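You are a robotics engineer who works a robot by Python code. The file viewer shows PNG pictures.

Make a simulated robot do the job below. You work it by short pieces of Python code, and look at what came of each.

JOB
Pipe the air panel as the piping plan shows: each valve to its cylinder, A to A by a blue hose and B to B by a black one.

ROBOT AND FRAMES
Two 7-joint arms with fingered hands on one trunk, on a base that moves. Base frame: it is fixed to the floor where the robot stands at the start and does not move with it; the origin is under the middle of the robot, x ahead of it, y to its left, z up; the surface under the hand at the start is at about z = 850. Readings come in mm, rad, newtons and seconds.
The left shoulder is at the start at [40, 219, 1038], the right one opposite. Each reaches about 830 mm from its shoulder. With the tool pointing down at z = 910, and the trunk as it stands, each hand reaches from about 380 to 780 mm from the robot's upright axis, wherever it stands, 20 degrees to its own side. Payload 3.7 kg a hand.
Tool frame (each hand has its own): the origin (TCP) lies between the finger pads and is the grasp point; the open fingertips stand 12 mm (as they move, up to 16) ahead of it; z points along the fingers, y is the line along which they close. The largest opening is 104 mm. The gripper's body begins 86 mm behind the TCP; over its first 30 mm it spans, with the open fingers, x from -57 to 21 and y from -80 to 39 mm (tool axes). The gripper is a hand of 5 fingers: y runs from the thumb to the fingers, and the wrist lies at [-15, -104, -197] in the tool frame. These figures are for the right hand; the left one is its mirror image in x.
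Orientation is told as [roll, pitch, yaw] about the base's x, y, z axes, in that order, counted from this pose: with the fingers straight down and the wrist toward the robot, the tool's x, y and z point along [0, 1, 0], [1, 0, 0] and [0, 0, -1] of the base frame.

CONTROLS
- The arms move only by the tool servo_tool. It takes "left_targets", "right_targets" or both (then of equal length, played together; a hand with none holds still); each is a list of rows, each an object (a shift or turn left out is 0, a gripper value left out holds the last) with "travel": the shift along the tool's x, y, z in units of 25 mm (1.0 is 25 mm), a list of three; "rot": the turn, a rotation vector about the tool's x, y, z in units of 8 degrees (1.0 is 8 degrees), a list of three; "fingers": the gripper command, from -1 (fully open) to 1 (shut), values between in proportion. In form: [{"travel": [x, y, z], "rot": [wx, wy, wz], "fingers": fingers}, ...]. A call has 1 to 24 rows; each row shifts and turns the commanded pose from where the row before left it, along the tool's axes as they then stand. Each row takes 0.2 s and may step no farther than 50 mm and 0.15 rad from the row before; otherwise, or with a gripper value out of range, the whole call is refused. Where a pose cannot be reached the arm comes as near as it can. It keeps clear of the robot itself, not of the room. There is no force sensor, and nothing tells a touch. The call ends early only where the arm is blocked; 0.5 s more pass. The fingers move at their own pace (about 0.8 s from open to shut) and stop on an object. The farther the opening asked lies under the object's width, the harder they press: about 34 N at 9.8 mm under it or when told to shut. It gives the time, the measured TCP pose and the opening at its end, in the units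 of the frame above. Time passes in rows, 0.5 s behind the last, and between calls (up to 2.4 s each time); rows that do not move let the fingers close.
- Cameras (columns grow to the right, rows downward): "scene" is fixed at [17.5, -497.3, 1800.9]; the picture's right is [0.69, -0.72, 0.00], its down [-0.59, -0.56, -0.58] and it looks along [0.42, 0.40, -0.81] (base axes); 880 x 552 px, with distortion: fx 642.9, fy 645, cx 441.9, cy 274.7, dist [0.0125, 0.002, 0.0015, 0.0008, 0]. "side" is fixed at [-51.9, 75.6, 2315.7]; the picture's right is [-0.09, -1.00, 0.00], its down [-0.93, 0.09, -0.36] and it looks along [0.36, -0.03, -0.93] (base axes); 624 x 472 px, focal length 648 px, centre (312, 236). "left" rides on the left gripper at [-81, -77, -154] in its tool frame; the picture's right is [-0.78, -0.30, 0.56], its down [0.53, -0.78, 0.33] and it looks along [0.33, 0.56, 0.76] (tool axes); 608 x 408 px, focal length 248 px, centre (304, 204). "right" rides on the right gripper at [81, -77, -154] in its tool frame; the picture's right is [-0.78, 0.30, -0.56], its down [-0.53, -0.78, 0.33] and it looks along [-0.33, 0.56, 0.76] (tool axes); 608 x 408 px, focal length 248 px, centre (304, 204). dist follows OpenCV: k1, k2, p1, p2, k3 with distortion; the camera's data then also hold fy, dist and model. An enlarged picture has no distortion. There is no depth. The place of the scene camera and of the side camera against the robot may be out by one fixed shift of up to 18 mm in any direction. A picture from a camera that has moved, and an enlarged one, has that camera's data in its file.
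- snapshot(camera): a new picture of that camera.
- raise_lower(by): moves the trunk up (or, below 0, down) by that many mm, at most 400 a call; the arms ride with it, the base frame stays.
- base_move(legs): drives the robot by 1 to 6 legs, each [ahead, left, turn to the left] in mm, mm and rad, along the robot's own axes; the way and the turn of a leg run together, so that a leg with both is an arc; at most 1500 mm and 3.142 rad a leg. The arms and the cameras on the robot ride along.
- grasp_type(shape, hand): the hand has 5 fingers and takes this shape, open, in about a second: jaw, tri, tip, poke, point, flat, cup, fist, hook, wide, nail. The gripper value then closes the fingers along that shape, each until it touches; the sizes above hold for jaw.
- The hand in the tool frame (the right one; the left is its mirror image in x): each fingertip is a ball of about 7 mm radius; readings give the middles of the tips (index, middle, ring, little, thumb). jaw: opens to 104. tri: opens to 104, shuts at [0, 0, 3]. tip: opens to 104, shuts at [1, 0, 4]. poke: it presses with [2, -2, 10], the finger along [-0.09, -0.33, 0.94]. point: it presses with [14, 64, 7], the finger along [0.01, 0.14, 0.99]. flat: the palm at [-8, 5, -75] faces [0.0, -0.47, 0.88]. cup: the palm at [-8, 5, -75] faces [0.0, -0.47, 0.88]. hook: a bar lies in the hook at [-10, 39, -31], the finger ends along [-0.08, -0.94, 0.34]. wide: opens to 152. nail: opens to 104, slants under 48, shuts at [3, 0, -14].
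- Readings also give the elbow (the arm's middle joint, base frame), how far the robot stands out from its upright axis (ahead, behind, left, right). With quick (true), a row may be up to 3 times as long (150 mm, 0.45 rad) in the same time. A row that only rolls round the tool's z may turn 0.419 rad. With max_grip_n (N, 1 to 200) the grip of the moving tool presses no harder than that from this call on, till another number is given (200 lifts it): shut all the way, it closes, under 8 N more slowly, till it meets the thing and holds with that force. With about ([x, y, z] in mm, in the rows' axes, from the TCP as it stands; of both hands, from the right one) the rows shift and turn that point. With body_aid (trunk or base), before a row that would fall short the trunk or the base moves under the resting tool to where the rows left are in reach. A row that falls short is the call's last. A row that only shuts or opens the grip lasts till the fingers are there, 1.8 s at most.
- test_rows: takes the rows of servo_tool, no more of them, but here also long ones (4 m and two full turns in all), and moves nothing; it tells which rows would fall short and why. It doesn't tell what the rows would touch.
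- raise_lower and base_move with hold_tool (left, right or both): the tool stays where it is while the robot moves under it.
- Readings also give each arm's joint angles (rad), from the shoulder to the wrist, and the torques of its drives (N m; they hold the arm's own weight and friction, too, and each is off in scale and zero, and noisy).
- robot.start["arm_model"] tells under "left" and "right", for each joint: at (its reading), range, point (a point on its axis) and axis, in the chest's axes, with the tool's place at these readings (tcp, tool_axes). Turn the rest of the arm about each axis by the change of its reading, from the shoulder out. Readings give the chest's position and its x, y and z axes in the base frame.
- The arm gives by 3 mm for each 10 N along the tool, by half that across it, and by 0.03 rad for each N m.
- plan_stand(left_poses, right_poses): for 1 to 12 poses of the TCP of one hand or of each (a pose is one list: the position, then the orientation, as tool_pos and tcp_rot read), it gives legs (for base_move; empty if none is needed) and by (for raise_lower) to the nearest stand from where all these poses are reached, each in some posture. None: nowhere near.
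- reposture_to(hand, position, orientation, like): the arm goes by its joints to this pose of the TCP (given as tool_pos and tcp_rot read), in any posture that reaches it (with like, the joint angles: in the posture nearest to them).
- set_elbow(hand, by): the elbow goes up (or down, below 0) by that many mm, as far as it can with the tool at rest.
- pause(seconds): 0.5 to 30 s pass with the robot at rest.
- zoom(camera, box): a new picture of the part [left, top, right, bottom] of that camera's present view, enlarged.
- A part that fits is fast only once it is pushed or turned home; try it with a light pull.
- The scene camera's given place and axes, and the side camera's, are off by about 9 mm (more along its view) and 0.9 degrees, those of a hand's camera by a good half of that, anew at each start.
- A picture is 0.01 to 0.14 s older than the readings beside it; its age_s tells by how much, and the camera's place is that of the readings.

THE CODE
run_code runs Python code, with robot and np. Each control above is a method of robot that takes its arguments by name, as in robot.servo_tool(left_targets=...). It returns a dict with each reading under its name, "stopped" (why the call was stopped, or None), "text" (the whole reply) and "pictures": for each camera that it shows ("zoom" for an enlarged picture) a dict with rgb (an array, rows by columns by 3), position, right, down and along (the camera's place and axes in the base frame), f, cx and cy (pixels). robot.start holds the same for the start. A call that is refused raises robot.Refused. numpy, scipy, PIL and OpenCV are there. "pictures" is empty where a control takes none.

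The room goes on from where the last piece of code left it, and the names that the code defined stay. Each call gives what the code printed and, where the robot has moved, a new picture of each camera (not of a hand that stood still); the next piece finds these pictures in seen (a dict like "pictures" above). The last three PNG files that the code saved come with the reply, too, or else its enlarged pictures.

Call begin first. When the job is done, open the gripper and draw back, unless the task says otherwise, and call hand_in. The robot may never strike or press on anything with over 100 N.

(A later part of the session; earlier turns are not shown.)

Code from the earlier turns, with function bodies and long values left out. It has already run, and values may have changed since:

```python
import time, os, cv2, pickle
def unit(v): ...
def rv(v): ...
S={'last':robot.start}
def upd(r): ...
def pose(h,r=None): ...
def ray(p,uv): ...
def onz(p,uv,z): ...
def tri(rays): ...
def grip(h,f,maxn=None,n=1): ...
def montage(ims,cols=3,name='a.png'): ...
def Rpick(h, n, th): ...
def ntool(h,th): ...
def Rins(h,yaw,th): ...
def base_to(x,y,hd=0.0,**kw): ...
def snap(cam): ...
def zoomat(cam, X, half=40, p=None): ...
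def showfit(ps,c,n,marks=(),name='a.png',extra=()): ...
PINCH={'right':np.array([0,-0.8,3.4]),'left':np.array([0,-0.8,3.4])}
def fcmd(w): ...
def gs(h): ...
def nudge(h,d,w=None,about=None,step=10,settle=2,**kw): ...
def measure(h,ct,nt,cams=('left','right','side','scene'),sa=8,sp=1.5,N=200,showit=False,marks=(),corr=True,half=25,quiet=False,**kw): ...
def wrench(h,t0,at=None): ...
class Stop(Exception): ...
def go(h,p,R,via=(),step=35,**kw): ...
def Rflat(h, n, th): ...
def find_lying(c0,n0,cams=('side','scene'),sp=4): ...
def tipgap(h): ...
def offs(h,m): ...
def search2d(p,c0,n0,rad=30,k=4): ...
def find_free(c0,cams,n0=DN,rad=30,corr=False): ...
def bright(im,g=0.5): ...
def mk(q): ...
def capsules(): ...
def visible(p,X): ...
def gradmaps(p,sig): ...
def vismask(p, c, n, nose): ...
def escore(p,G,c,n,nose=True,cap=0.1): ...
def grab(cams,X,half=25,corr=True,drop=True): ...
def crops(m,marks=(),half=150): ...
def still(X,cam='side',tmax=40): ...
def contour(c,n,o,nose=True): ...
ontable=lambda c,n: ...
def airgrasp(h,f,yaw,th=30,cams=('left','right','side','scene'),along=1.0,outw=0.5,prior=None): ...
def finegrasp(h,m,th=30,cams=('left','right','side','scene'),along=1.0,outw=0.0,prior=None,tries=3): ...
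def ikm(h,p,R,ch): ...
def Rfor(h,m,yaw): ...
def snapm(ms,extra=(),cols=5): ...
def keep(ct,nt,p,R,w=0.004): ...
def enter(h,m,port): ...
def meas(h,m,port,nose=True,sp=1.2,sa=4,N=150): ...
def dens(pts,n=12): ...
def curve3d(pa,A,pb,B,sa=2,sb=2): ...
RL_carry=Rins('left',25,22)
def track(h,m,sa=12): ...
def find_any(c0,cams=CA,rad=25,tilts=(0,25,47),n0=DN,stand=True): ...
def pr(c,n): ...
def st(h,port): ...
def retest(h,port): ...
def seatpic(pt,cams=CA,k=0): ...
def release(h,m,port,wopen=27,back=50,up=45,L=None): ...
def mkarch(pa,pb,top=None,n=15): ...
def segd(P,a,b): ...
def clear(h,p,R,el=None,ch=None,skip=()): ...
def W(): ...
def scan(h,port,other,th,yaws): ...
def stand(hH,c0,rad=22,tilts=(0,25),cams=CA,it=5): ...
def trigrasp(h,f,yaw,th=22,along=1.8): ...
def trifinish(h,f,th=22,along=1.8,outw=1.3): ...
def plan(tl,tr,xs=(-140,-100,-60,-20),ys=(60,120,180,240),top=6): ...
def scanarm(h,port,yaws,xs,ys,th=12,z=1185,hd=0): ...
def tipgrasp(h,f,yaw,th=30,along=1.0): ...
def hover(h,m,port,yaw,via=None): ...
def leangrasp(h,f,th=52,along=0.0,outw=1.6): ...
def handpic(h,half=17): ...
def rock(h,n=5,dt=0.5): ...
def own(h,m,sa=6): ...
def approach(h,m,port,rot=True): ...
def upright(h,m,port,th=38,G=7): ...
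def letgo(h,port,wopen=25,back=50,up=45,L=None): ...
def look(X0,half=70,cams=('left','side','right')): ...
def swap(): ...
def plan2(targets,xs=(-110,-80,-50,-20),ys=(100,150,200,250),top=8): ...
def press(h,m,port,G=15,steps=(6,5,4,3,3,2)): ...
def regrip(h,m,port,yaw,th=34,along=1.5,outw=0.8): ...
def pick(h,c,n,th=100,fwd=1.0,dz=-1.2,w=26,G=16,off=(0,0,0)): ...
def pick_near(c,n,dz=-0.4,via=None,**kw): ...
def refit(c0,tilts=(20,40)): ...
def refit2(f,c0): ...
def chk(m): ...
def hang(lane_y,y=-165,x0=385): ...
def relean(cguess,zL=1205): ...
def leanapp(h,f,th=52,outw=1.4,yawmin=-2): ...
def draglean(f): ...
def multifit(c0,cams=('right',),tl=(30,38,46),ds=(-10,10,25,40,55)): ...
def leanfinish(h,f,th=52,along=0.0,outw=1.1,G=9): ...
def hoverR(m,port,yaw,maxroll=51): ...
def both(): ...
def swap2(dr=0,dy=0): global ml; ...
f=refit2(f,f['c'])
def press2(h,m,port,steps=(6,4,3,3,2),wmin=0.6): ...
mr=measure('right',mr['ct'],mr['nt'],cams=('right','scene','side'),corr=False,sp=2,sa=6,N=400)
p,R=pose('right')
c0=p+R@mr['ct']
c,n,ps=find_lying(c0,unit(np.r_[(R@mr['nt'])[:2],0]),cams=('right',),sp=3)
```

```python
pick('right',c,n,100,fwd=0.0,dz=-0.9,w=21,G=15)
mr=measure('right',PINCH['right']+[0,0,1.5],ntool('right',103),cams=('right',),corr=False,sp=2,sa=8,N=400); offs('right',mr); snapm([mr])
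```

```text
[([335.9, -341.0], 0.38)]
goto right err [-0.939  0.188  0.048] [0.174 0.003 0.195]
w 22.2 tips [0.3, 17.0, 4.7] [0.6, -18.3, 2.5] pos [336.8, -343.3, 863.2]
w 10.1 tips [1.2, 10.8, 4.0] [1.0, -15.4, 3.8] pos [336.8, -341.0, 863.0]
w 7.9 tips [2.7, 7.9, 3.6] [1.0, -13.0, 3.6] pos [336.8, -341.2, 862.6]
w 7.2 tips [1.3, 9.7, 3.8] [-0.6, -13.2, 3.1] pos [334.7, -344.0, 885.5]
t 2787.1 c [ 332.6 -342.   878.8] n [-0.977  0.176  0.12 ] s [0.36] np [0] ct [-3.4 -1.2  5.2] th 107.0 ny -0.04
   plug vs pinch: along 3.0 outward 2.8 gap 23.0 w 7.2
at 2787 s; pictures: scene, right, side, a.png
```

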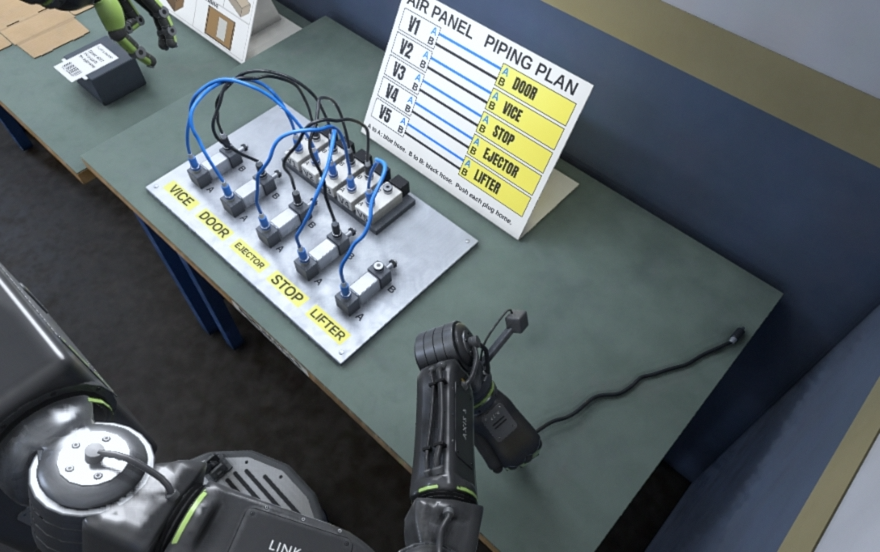

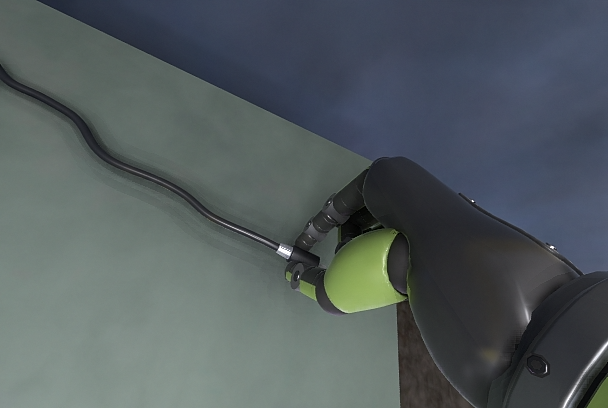

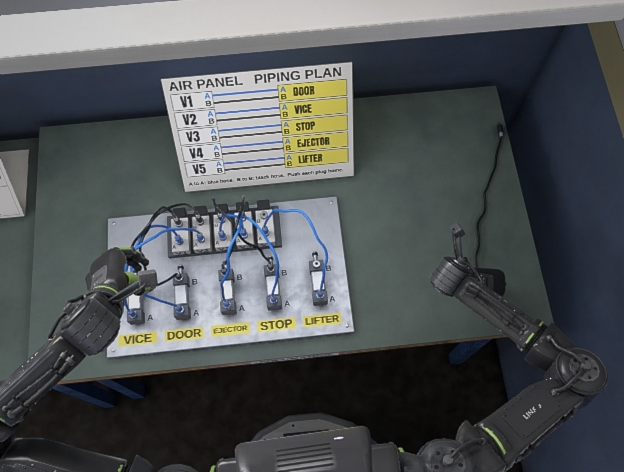

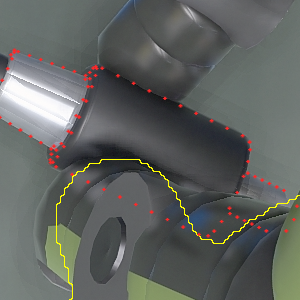

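```python
grip('right',1,maxn=13)
for k in range(2):
    nudge('right',np.array([0,0,15.]),step=8); upd(robot.pause(seconds=2.5)); mr=chk(mr)
snapm([mr])
```

```text
right t 2791.3 ct [-3.5 -1.3  5.3] th 109 ny -0.05 [0.36] w 6.4 thumb [0.0, -14.2, 3.2]
   plug vs pinch: along 3.4 outward 3.0 gap 23.9 w 6.4
right t 2794.8 ct [-3.4 -1.3  5.5] th 110 ny -0.03 [0.36] w 5.8 thumb [0.0, -14.2, 3.2]
   plug vs pinch: along 3.6 outward 3.6 gap 24.2 w 5.8
at 2795 s; pictures: scene, right, side, a.png
```

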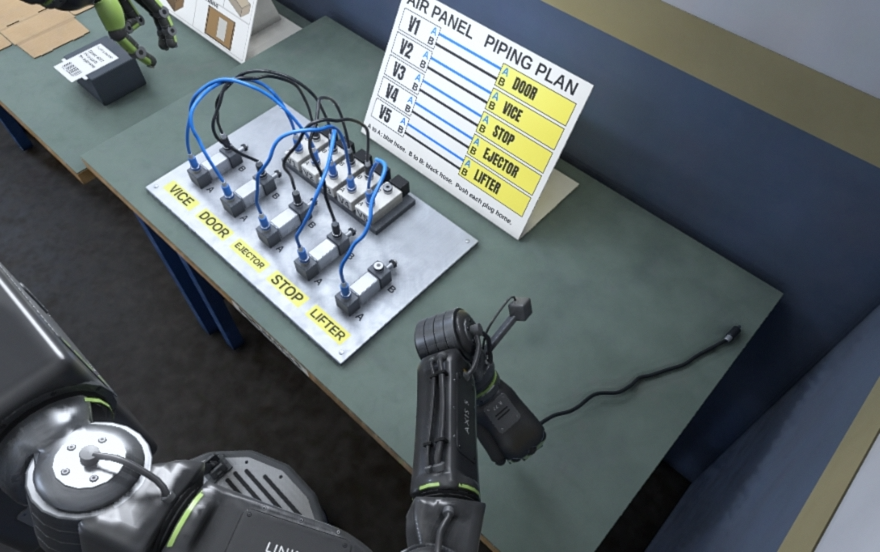

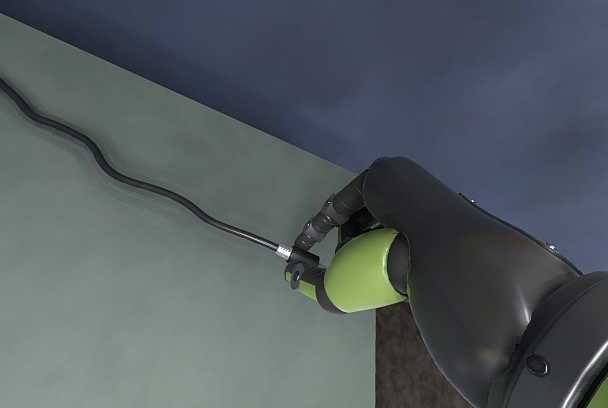

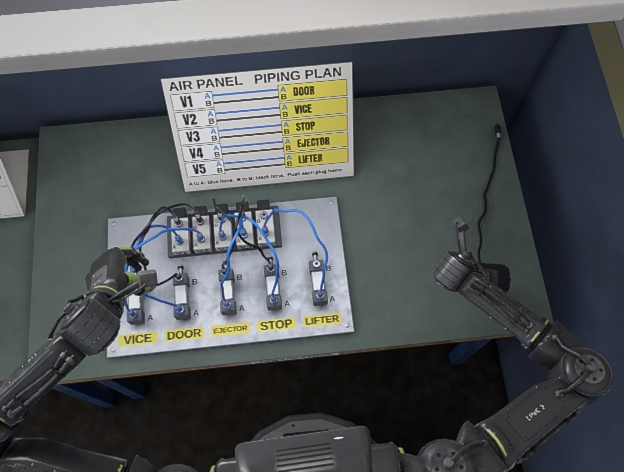

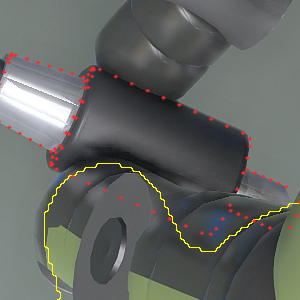

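```python
nudge('right',np.array([0,0,-(mr['c'][2]-857.5)]),step=8); grip('right',fcmd(24),maxn=10); nudge('right',np.array([0,0,30.]),step=10)
p,R=pose('right'); c0=p+R@mr['ct']; c0[2]=856.5
c,n,ps=find_lying(c0,unit(np.r_[(R@mr['nt'])[:2],0]),cams=('right',),sp=3); print(c,n)
pick('right',c,n,100,fwd=1.8,dz=-0.7,w=21,G=15)
mr=measure('right',PINCH['right']+[0,0,1.5],ntool('right',103),cams=('right',),corr=False,sp=2,sa=8,N=400); offs('right',mr)
upd(robot.pause(seconds=2.5)); mr=chk(mr); snapm([mr])
```

```text
[([333.3, -339.5], 0.38)]
[ 333.324 -339.497  856.5  ] [-0.983  0.183  0.   ]
[([332.1, -340.3], 0.38)]
goto right err [-0.988  0.941 -0.652] [ 0.174 -0.004 -0.028]
w 22.3 tips [-0.1, 18.3, 4.0] [-0.1, -17.3, 3.1] pos [331.1, -341.9, 862.6]
w 8.3 tips [2.0, 9.2, 4.5] [0.5, -14.0, 3.3] pos [331.5, -338.2, 861.0]
w 7.5 tips [0.8, 9.0, 4.2] [-0.6, -13.3, 2.7] pos [331.6, -338.6, 860.7]
w 7.7 tips [0.5, 11.9, 4.3] [-0.6, -13.3, 2.7] pos [330.7, -342.5, 883.4]
t 2807.6 c [ 333.9 -342.2  877.9] n [-0.977  0.178  0.12 ] s [0.39] np [0] ct [ 1.  -0.5  5.8] th 106.8 ny 0.01
   plug vs pinch: along -1.6 outward 1.9 gap 25.3 w 7.7
right t 2810.4 ct [ 1.  -1.2  6. ] th 107 ny -0.06 [0.38] w 7.3 thumb [-0.6, -13.3, 2.7]
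   plug vs pinch: along -1.4 outward 2.3 gap 23.0 w 7.3
at 2810 s; pictures: scene, right, side, a.png
```

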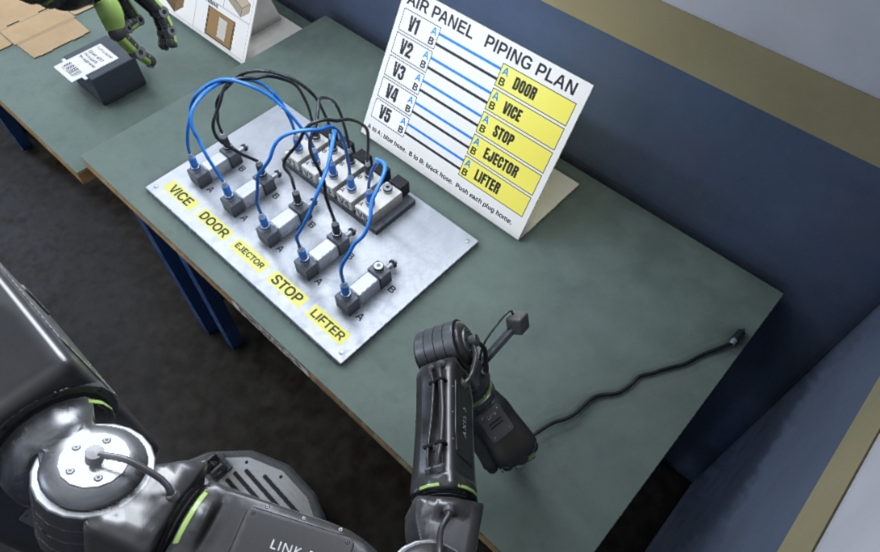

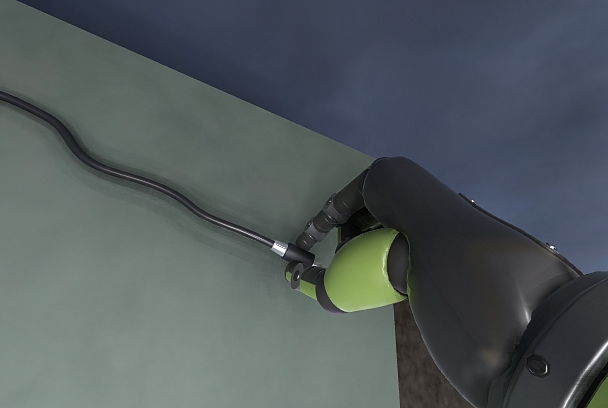

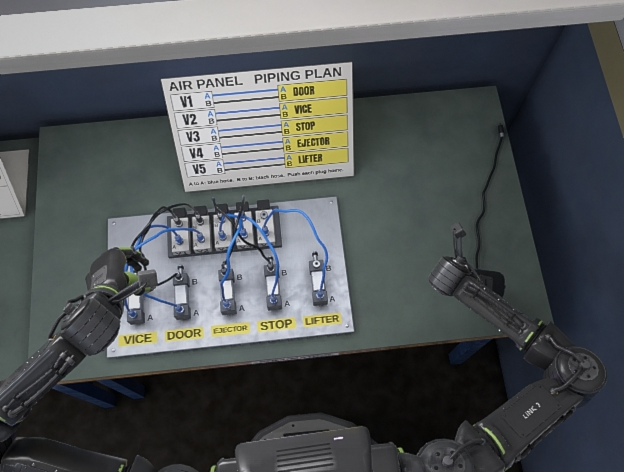

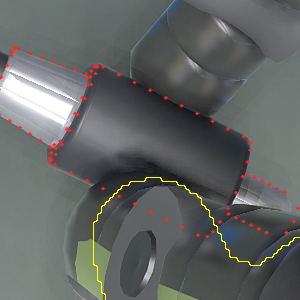

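```python
grip('right',1,maxn=14)
hang(-345,y=-205,x0=375)
for p,yaw,th in (((360,-45,1200),25,22),((385,-70,985),25,22),((390,-104,932),25,22),((430,-150,872),25,22),((425,-105,945),10,20),((400,-40,1035),-10,15),((390,-35,1110),-25,5),((390,-55,1135),-25,0),((398,-30,1167),-25,0)):
    print(p,clear('left',np.array(p,float),Rins('left',yaw,th)))
```

```text
w 26.0 7.0
w 26.0 5.9
elbow [128.7, -283.8, 1384.2]
w 26.0 7.0
elbow [106.1, -331.6, 1365.7]
(360, -45, 1200) ([(134, 'middle', 'V5A'), (145, 'index', 'V5A'), (148, 'ring', 'V5A'), (154, 'thumb', 'V5A')], array([ 206.,  281., 1340.]))
(385, -70, 985) ([(-17, 'knuck', 'V5A'), (18, 'ring', 'V5A'), (29, 'palm', 'V5A'), (44, 'middle', 'V5A')], array([ 243.,  258., 1177.]))
(390, -104, 932) ([(30, 'palm', 'V5A'), (32, 'knuck', 'V5A'), (54, 'wrist', 'V5A'), (67, 'ring', 'V5A')], array([ 232.,  223., 1131.]))
(430, -150, 872) ([(61, 'fore', 'V5A'), (85, 'wrist', 'V5A'), (88, 'palm', 'V5A'), (98, 'fore', 'V3A')], array([ 197.,  159., 1092.]))
(425, -105, 945) ([(21, 'palm', 'V5A'), (25, 'wrist', 'V5A'), (56, 'knuck', 'V5A'), (68, 'fore', 'V5A')], array([ 237.,  242., 1141.]))
(400, -40, 1035) ([(12, 'ring', 'V5A'), (13, 'knuck', 'V5A'), (28, 'thumb', 'V5A'), (39, 'thumbbase', 'V5A')], array([ 244.,  329., 1208.]))
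(390, -35, 1110) ([(57, 'thumb', 'V5A'), (61, 'middle', 'V5A'), (73, 'index', 'V5A'), (73, 'ring', 'V5A')], array([ 237.,  319., 1260.]))
(390, -55, 1135) ([(88, 'thumb', 'V5A'), (93, 'middle', 'V5A'), (104, 'index', 'V5A'), (110, 'ring', 'V5A')], array([ 231.,  283., 1282.]))
(398, -30, 1167) ([(102, 'middle', 'V5A'), (102, 'thumb', 'V5A'), (111, 'index', 'V5A'), (125, 'ring', 'V5A')], array([ 227.,  301., 1295.]))
at 2828 s; pictures: scene, right, side
```

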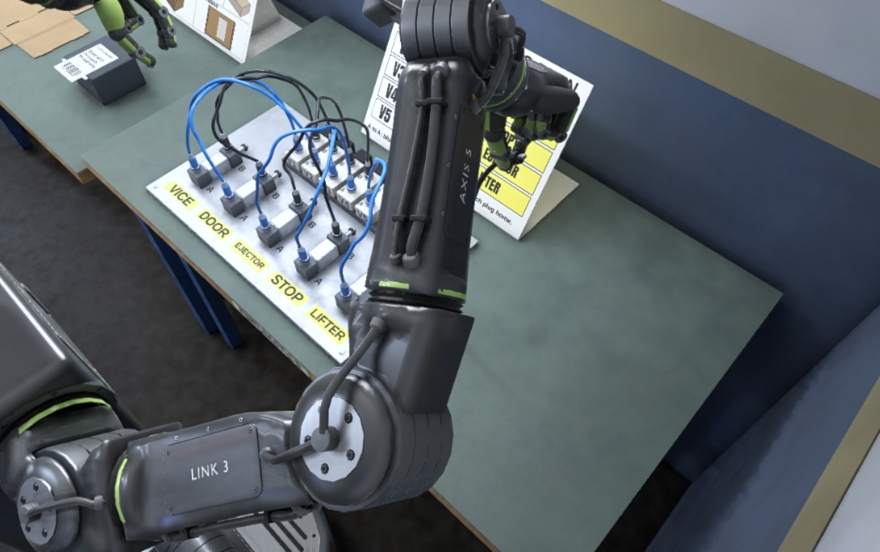

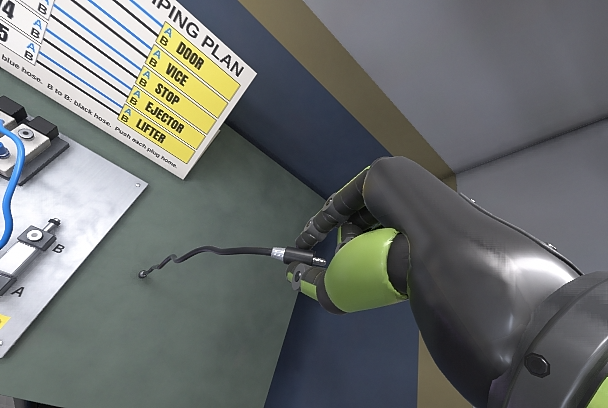

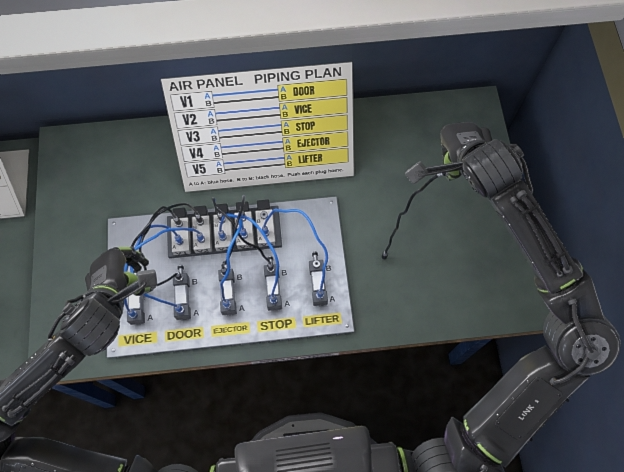

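```python
grip('left',fcmd(32),maxn=15)
RL=Rins('left',25,22)
for p in ((345,-60,1200),(350,-100,1120),(355,-104,1050),(360,-104,985)): print(p,clear('left',np.array(p,float),RL)[0][:2])
go('left',np.array([360,-104,985.]),RL,via=[(np.array([335,120,1225.]),Rins('left',15,15)),(np.array([345,-60,1200.]),RL),(np.array([350,-100,1120.]),RL)],step=28)
go('left',np.array([385,-104,932.]),RL,step=15); W()
c0=onz(seen['side'],(385,257),868) if False else None
```

```text
(345, -60, 1200) [(143, 'middle', 'V5A'), (154, 'index', 'V5A')]
(350, -100, 1120) [(97, 'ring', 'V5A'), (104, 'middle', 'V5A')]
(355, -104, 1050) [(49, 'ring', 'V5A'), (60, 'knuck', 'V5A')]
(360, -104, 985) [(21, 'knuck', 'V5A'), (40, 'ring', 'V5A')]
w 30.4 9.6
at 2842 s; pictures: scene, left, side
```

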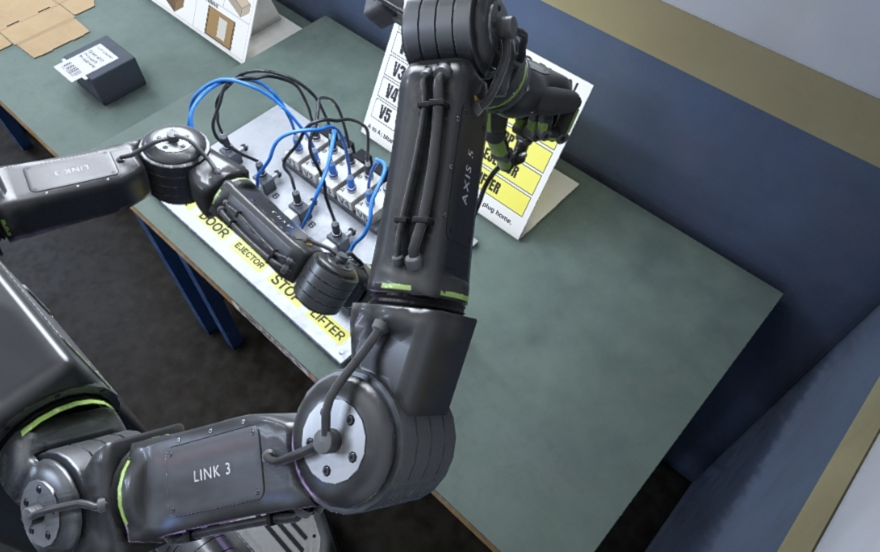

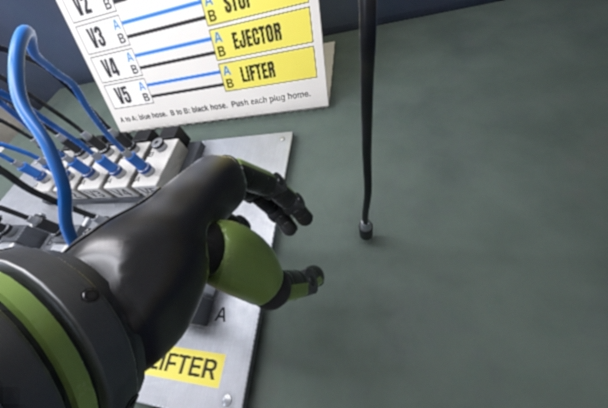

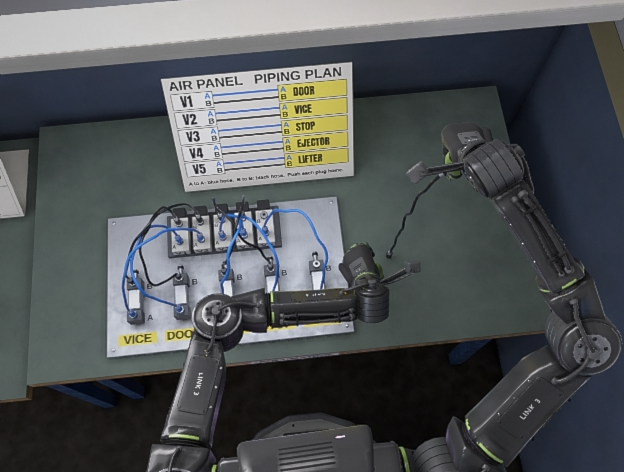

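```python
pl=snap('left'); psd=snap('side')
X,e=tri([ray(pl,(366,231)),ray(psd,(389,256))]); print(X,e)
f=stand('right',X); snapm([f]); W()
```

```text
[ 423.437 -148.398  875.826] [1.37, 1.37]
free plug [ 421.4 -150.3  873.9] [-0.004  0.003 -1.   ] 0.36 tilt 0 nose z 853.9
free plug [ 423.5 -144.2  873.5] [ 0.032 -0.336 -0.941] 0.33 tilt 20 nose z 854.7
free plug [ 424.1 -148.7  874. ] [ 0.024 -0.113 -0.993] 0.35 tilt 7 nose z 854.1
free plug [ 424.4 -143.3  870.2] [ 0.033 -0.404 -0.914] 0.28 tilt 24 nose z 851.9
free plug [ 424.4 -144.9  871.6] [ 0.032 -0.323 -0.946] 0.33 tilt 19 nose z 852.7
Traceback (most recent call last):
  File "code329", line 3, in <module>
    f=stand('right',X); snapm([f]); W()
  File "code153", line 9, in stand
    snapm([f]); raise Stop('not standing')
                ^^^^^^^^^^^^^^^^^^^^^^^^^^
Stop: not standing
at 2869 s; pictures: scene, right, side, a.png
```

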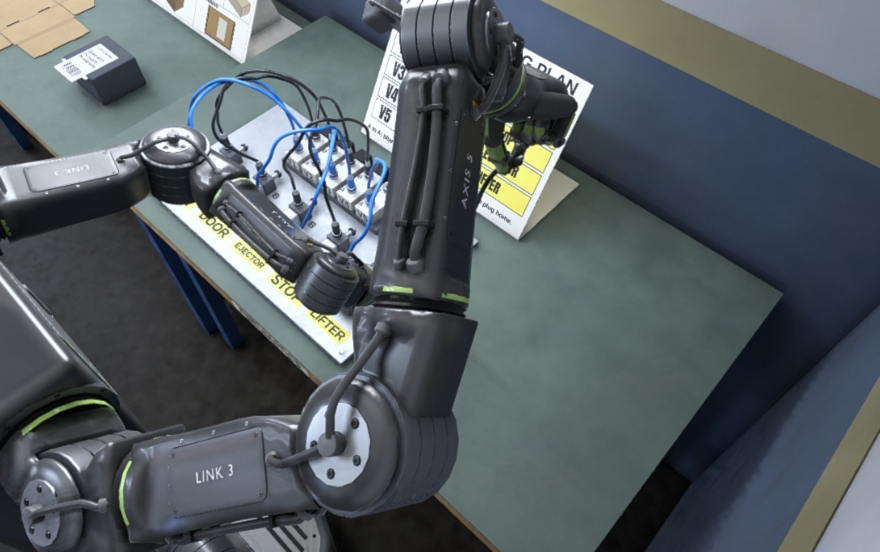

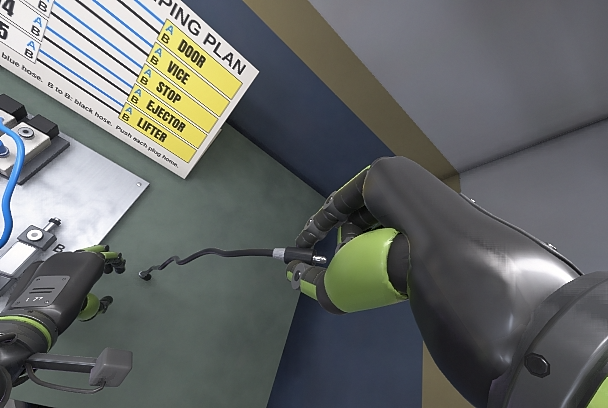

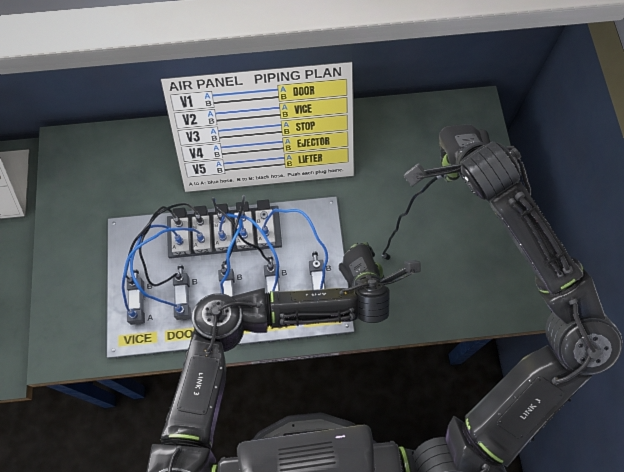

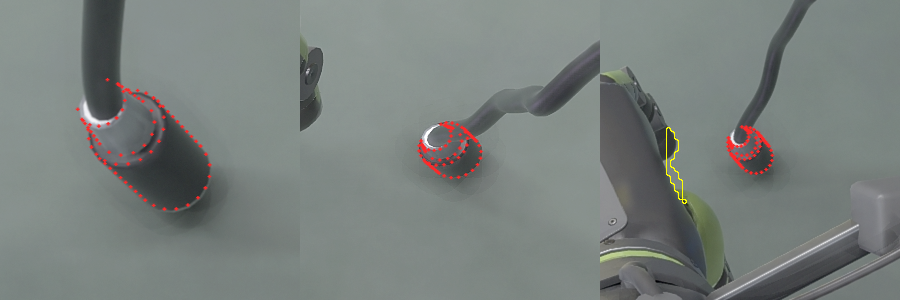

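```python
c0=np.array([424,-146,872.])
for k in range(4):
    f=find_any(c0,rad=12,tilts=(0,25),stand=False); c0=f['c']; print(pose('right')[0])
    if f['tilt']<11: break
    nudge('right',np.array([0,0,max(1.5,31*(1-np.cos(np.radians(f['tilt'])))*0.9)]),step=1.5); upd(robot.pause(seconds=1.5))
snapm([f]); W()
```

```text
free plug [ 423.9 -141.9  870.7] [ 0.057 -0.459 -0.887] 0.28 tilt 28 nose z 853.0
[ 428.9 -204.1 1298.2]
free plug [ 424.  -147.4  866.6] [-0.079 -0.369 -0.926] 0.25 tilt 22 nose z 848.1
[ 430.2 -203.9 1302.2]
free plug [ 425.  -148.5  869.7] [ 0.025 -0.127 -0.992] 0.31 tilt 7 nose z 849.8
[ 427.2 -204.5 1303.6]
w 30.4 9.7
at 2878 s; pictures: scene, right, side, a.png
```

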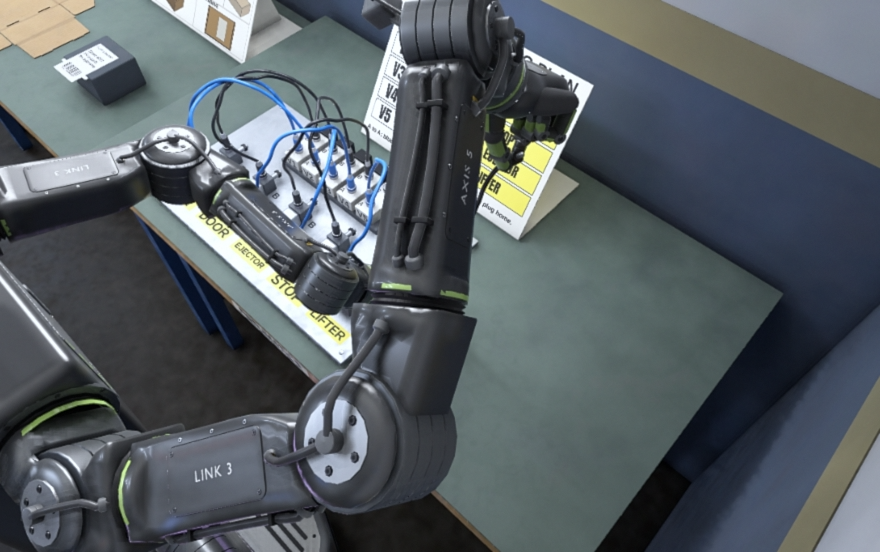

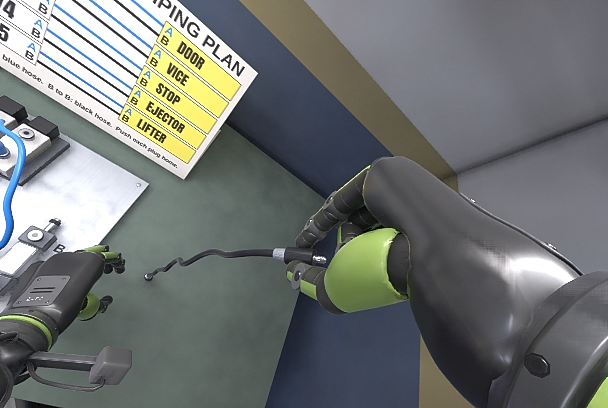

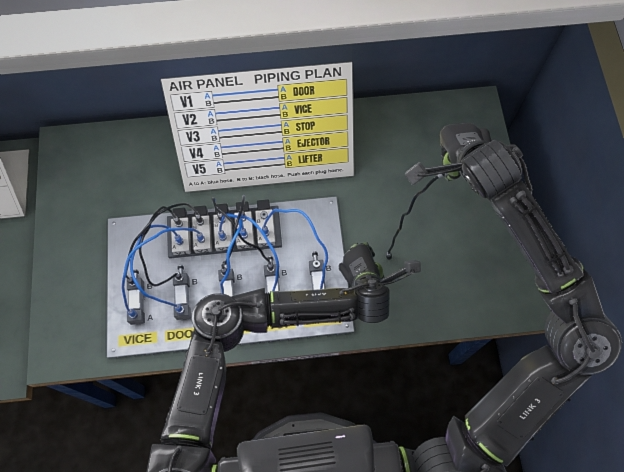

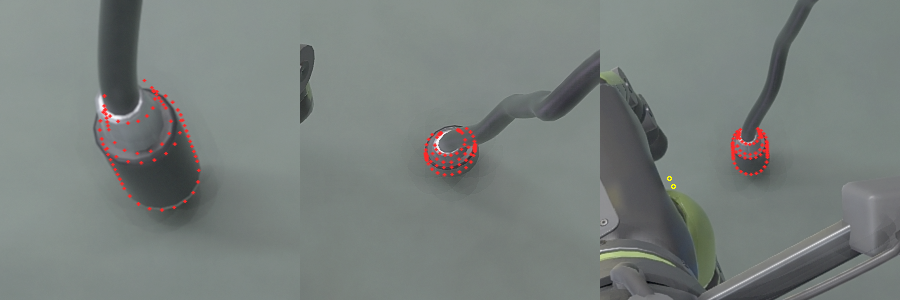

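```python
f['c']=np.array([424.5,-148.0,870.8])
ml=trigrasp('left',f,yaw=25,along=1.0); snapm([ml],S['pre'])
```

```text
t 2880.3 c [ 423.2 -148.9  869.4] n [ 0.023 -0.2   -0.98 ] s [0.4] np [0] ct [ 0.9 -1.1  6.9] th 14.4 ny -0.05
t 2883.7 c [ 423.8 -147.   868.9] n [ 0.027 -0.275 -0.961] s [0.39] np [0] ct [1.4 1.8 4.9] th 10.4 ny -0.08
t 2887.4 c [ 422.  -148.2  868.9] n [ 0.094 -0.252 -0.963] s [0.38] np [0] ct [-0.7 -0.4  4.2] th 10.0 ny -0.01
target [-0.8  0.5  4.9]
t 2893.9 c [ 423.9 -149.4  869.2] n [-0.046 -0.2   -0.979] s [0.4] np [0] ct [-2.5  0.9  4.8] th 16.2 ny -0.11
[[-9.4, 9.6, 4.9], [8.8, 4.3, 2.9], [0.1, -10.6, 3.3]] 3.0
at 2894 s; pictures: scene, left, side, a.png
```

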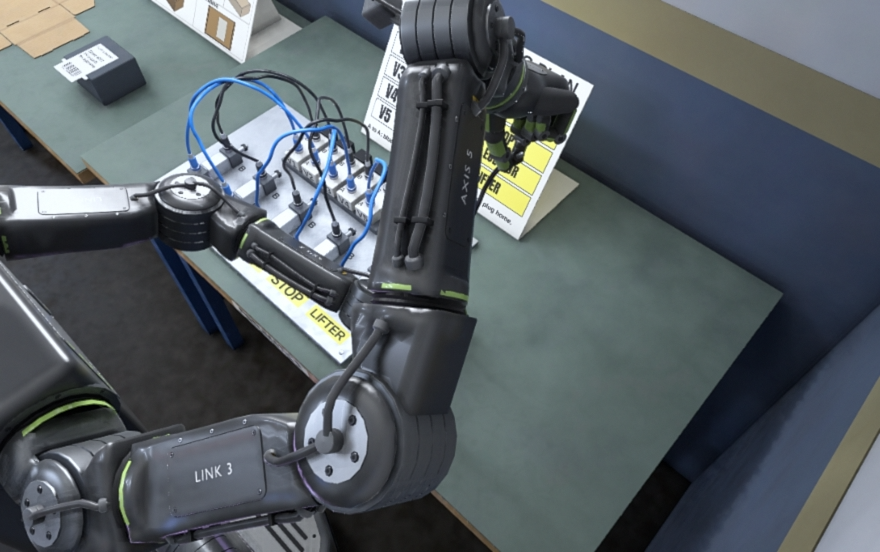

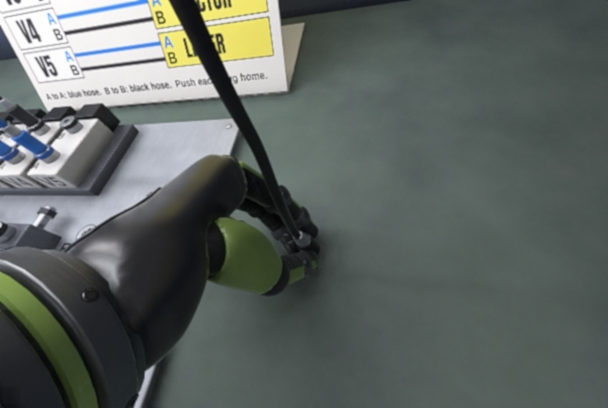

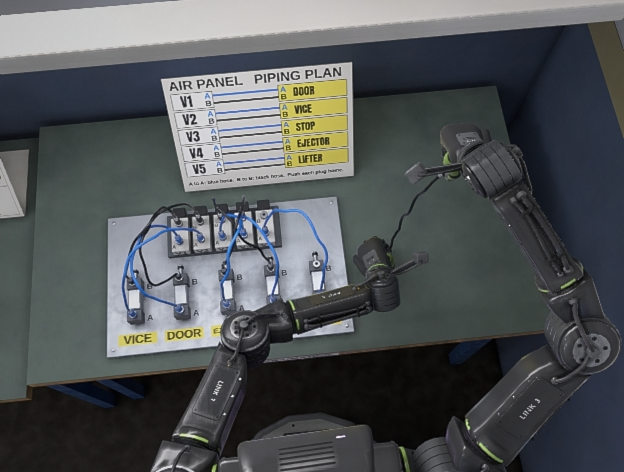

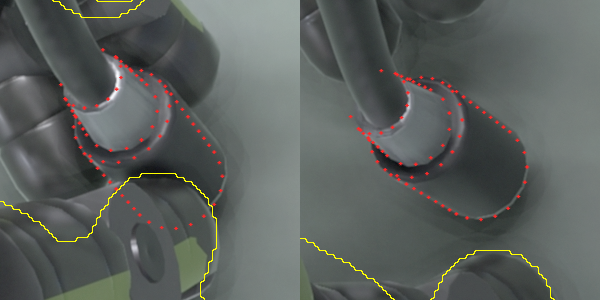

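```python
nudge('left',np.array([0,0,8.]),step=4); ml=own('left',ml); upd(robot.pause(seconds=1.5)); ml=own('left',ml)
swap2(dr=0,dy=-45); ml=own('left',ml); snapm([ml])
```

```text
left t 2898.1 ct [-2.8  1.1  4.9] th 12 ny -0.03 [0.41] w 4.8 thumb [0.1, -10.6, 3.3]
left t 2899.6 ct [-2.9  1.2  4.8] th 12 ny -0.03 [0.41] w 4.8 thumb [0.1, -10.6, 3.3]
left t 2900.9 ct [-3.2  1.2  5. ] th 10 ny -0.02 [0.45] w 4.8 thumb [0.1, -10.6, 3.3]
move2 err [0.8 1.9 1.9] [-2.2 -2.1  0.3]
w 4.8 7.2
left t 2902.5 ct [-3.   1.2  4.7] th 10 ny -0.02 [0.44] w 4.8 thumb [0.1, -10.6, 3.3]
move2 err [ 0.1 -3.8 -1.7] [ 0.3  2.  -2. ]
w 4.8 7.2
left t 2906.5 ct [-3.1  0.8  4.1] th 8 ny -0.03 [0.46] w 4.8 thumb [0.1, -11.8, 3.3]
move2 err [-1.3  0.8  0.1] [0.8 0.2 3. ]
w 4.9 7.2
left t 2909.0 ct [-3.1  1.2  3.9] th 7 ny -0.06 [0.47] w 4.9 thumb [0.8, -11.6, 3.0]
move2 err [1.4 0.7 0.6] [ 0.3  1.8 -0.9]
w 2.6 7.2
left t 2911.5 ct [-4.2  2.   3.4] th 19 ny -0.20 [0.43] w 2.6 thumb [1.8, -8.3, 2.1]
left t 2917.4 ct [-5.4  3.2  3.8] th 13 ny 0.05 [0.24] w 2.2 thumb [2.5, -8.6, 1.2]
Traceback (most recent call last):
  File "code332", line 2, in <module>
    swap2(dr=0,dy=-45); ml=own('left',ml); snapm([ml])
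                           ~~~^^^^^^^^^^^
  File "code173", line 4, in own
    if m2['each'][0]<0.25 or S['last'][h+'_grip_width']<1.5: snapm([m2]); raise Stop('hold of '+h)
                                                                          ^^^^^^^^^^^^^^^^^^^^^^^^
Stop: hold of left
at 2918 s; pictures: scene, right, left, side, a.png
```

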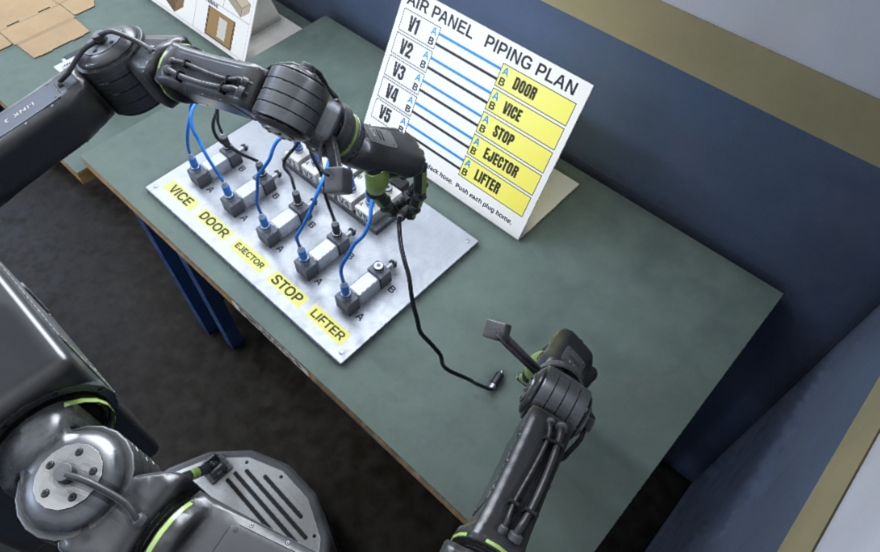

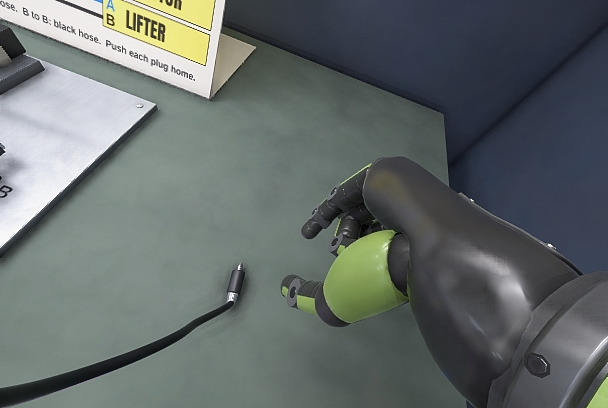

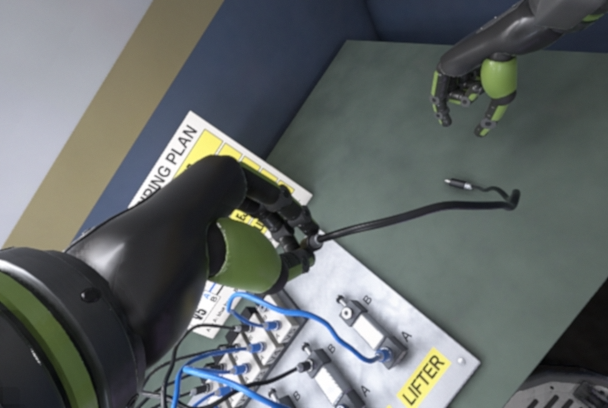

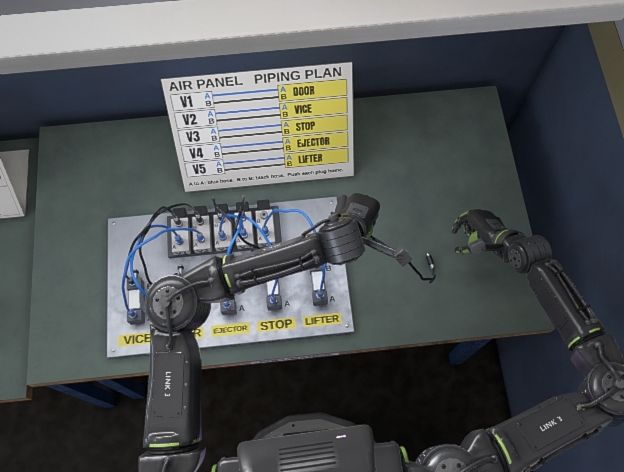

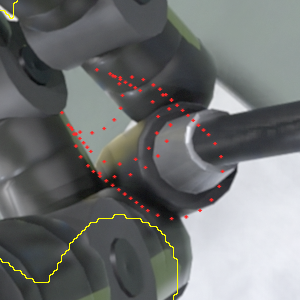

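```python
res=[]
for th in (30,50,70,90):
    for ny in (-0.3,0,0.3):
        nt=unit(ntool('left',th)+np.array([0,ny,0]))
        m=measure('left',np.array([-5,2,4.]),nt,cams=('left','scene','side'),corr=False,sp=2,sa=8,N=150,quiet=True); res.append(m)
res.sort(key=lambda m:-m['s'])
for m in res[:4]: print(m['ct'].round(1),round(m['th']),m['nt'].round(2),m['each'])
m=res[0]; snapm([m]); print(S['last']['left_fingertips'],S['last']['left_grip_width'])
```

```text
[-8.4  3.2  1.9] 28 [0.45 0.29 0.84] [0.29, 0.24]
[-8.1  3.5  2.4] 28 [0.46 0.27 0.85] [0.28, 0.25]
[-8.4  3.2  1.6] 28 [0.45 0.3  0.84] [0.29, 0.24]
[-8.   5.6  2.4] 28 [0.46 0.01 0.89] [0.21, 0.25]
[[-10.2, 11.3, 5.3], [8.9, 2.1, 1.0], [24.0, -4.6, -65.5], [37.5, -6.1, -71.0], [2.5, -8.6, 1.2]] 2.2
at 2920 s; pictures: a.png
```

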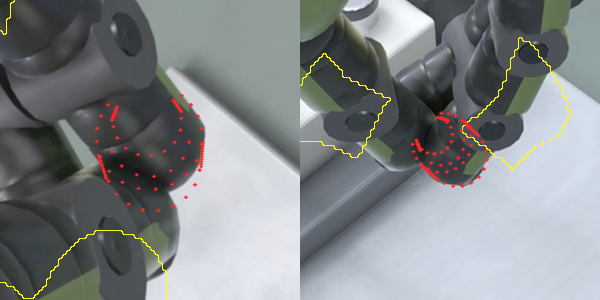

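```python
upd(robot.pause(seconds=2))
ims=[snap(cn)['rgb'] for cn in ('scene','side','left','right')]
z=zoomat('scene',np.array([400,-120,870.]),200)
W()
```

```text
w 1.0 29.1
at 2922 s; pictures: scene, side, 6279_zoom.png
```

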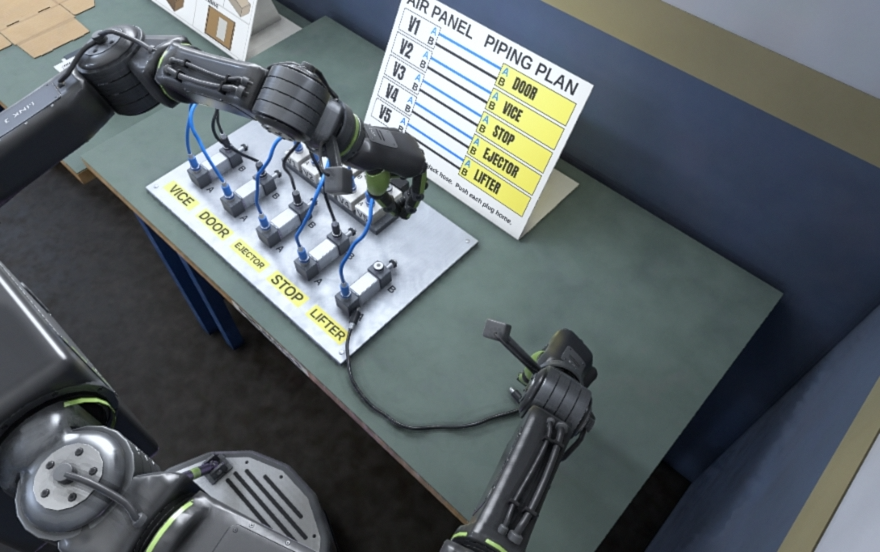

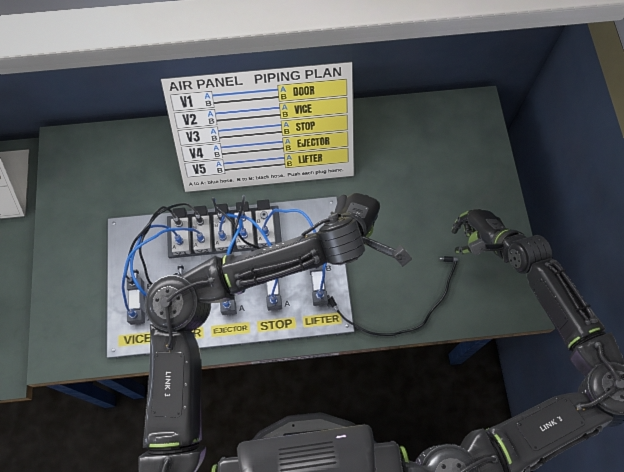

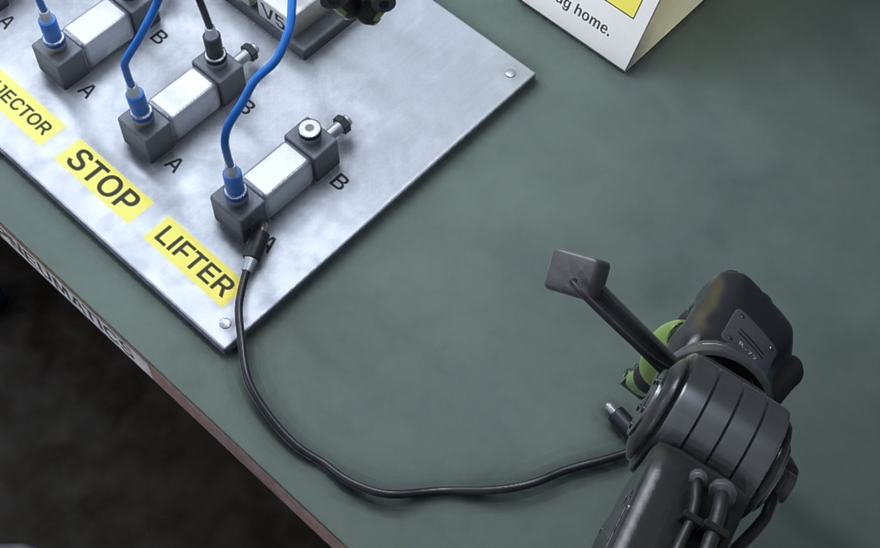

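```python
grip('left',fcmd(32),maxn=15)
go('left',np.array([330,330,1220.]),RL_carry,via=[(np.array([380,-40,1215.]),Rins('left',-10,5))],step=30)
go('right',np.array([480,-400,1000.]),Rins('right',10,25),step=25)
za=[zoomat(cn,np.array([400,-280,857.]),55) for cn in ('side','scene')]+[zoomat(cn,np.array([325,-10,865.]),55) for cn in ('side','scene')]
montage([cv2.resize(z['rgb'],(int(z['rgb'].shape[1]*480/z['rgb'].shape[0]),480)) if False else cv2.resize(z['rgb'],(760,520)) for z in za],2)
```

```text
at 2929 s; pictures: scene, right, left, side, a.png
```

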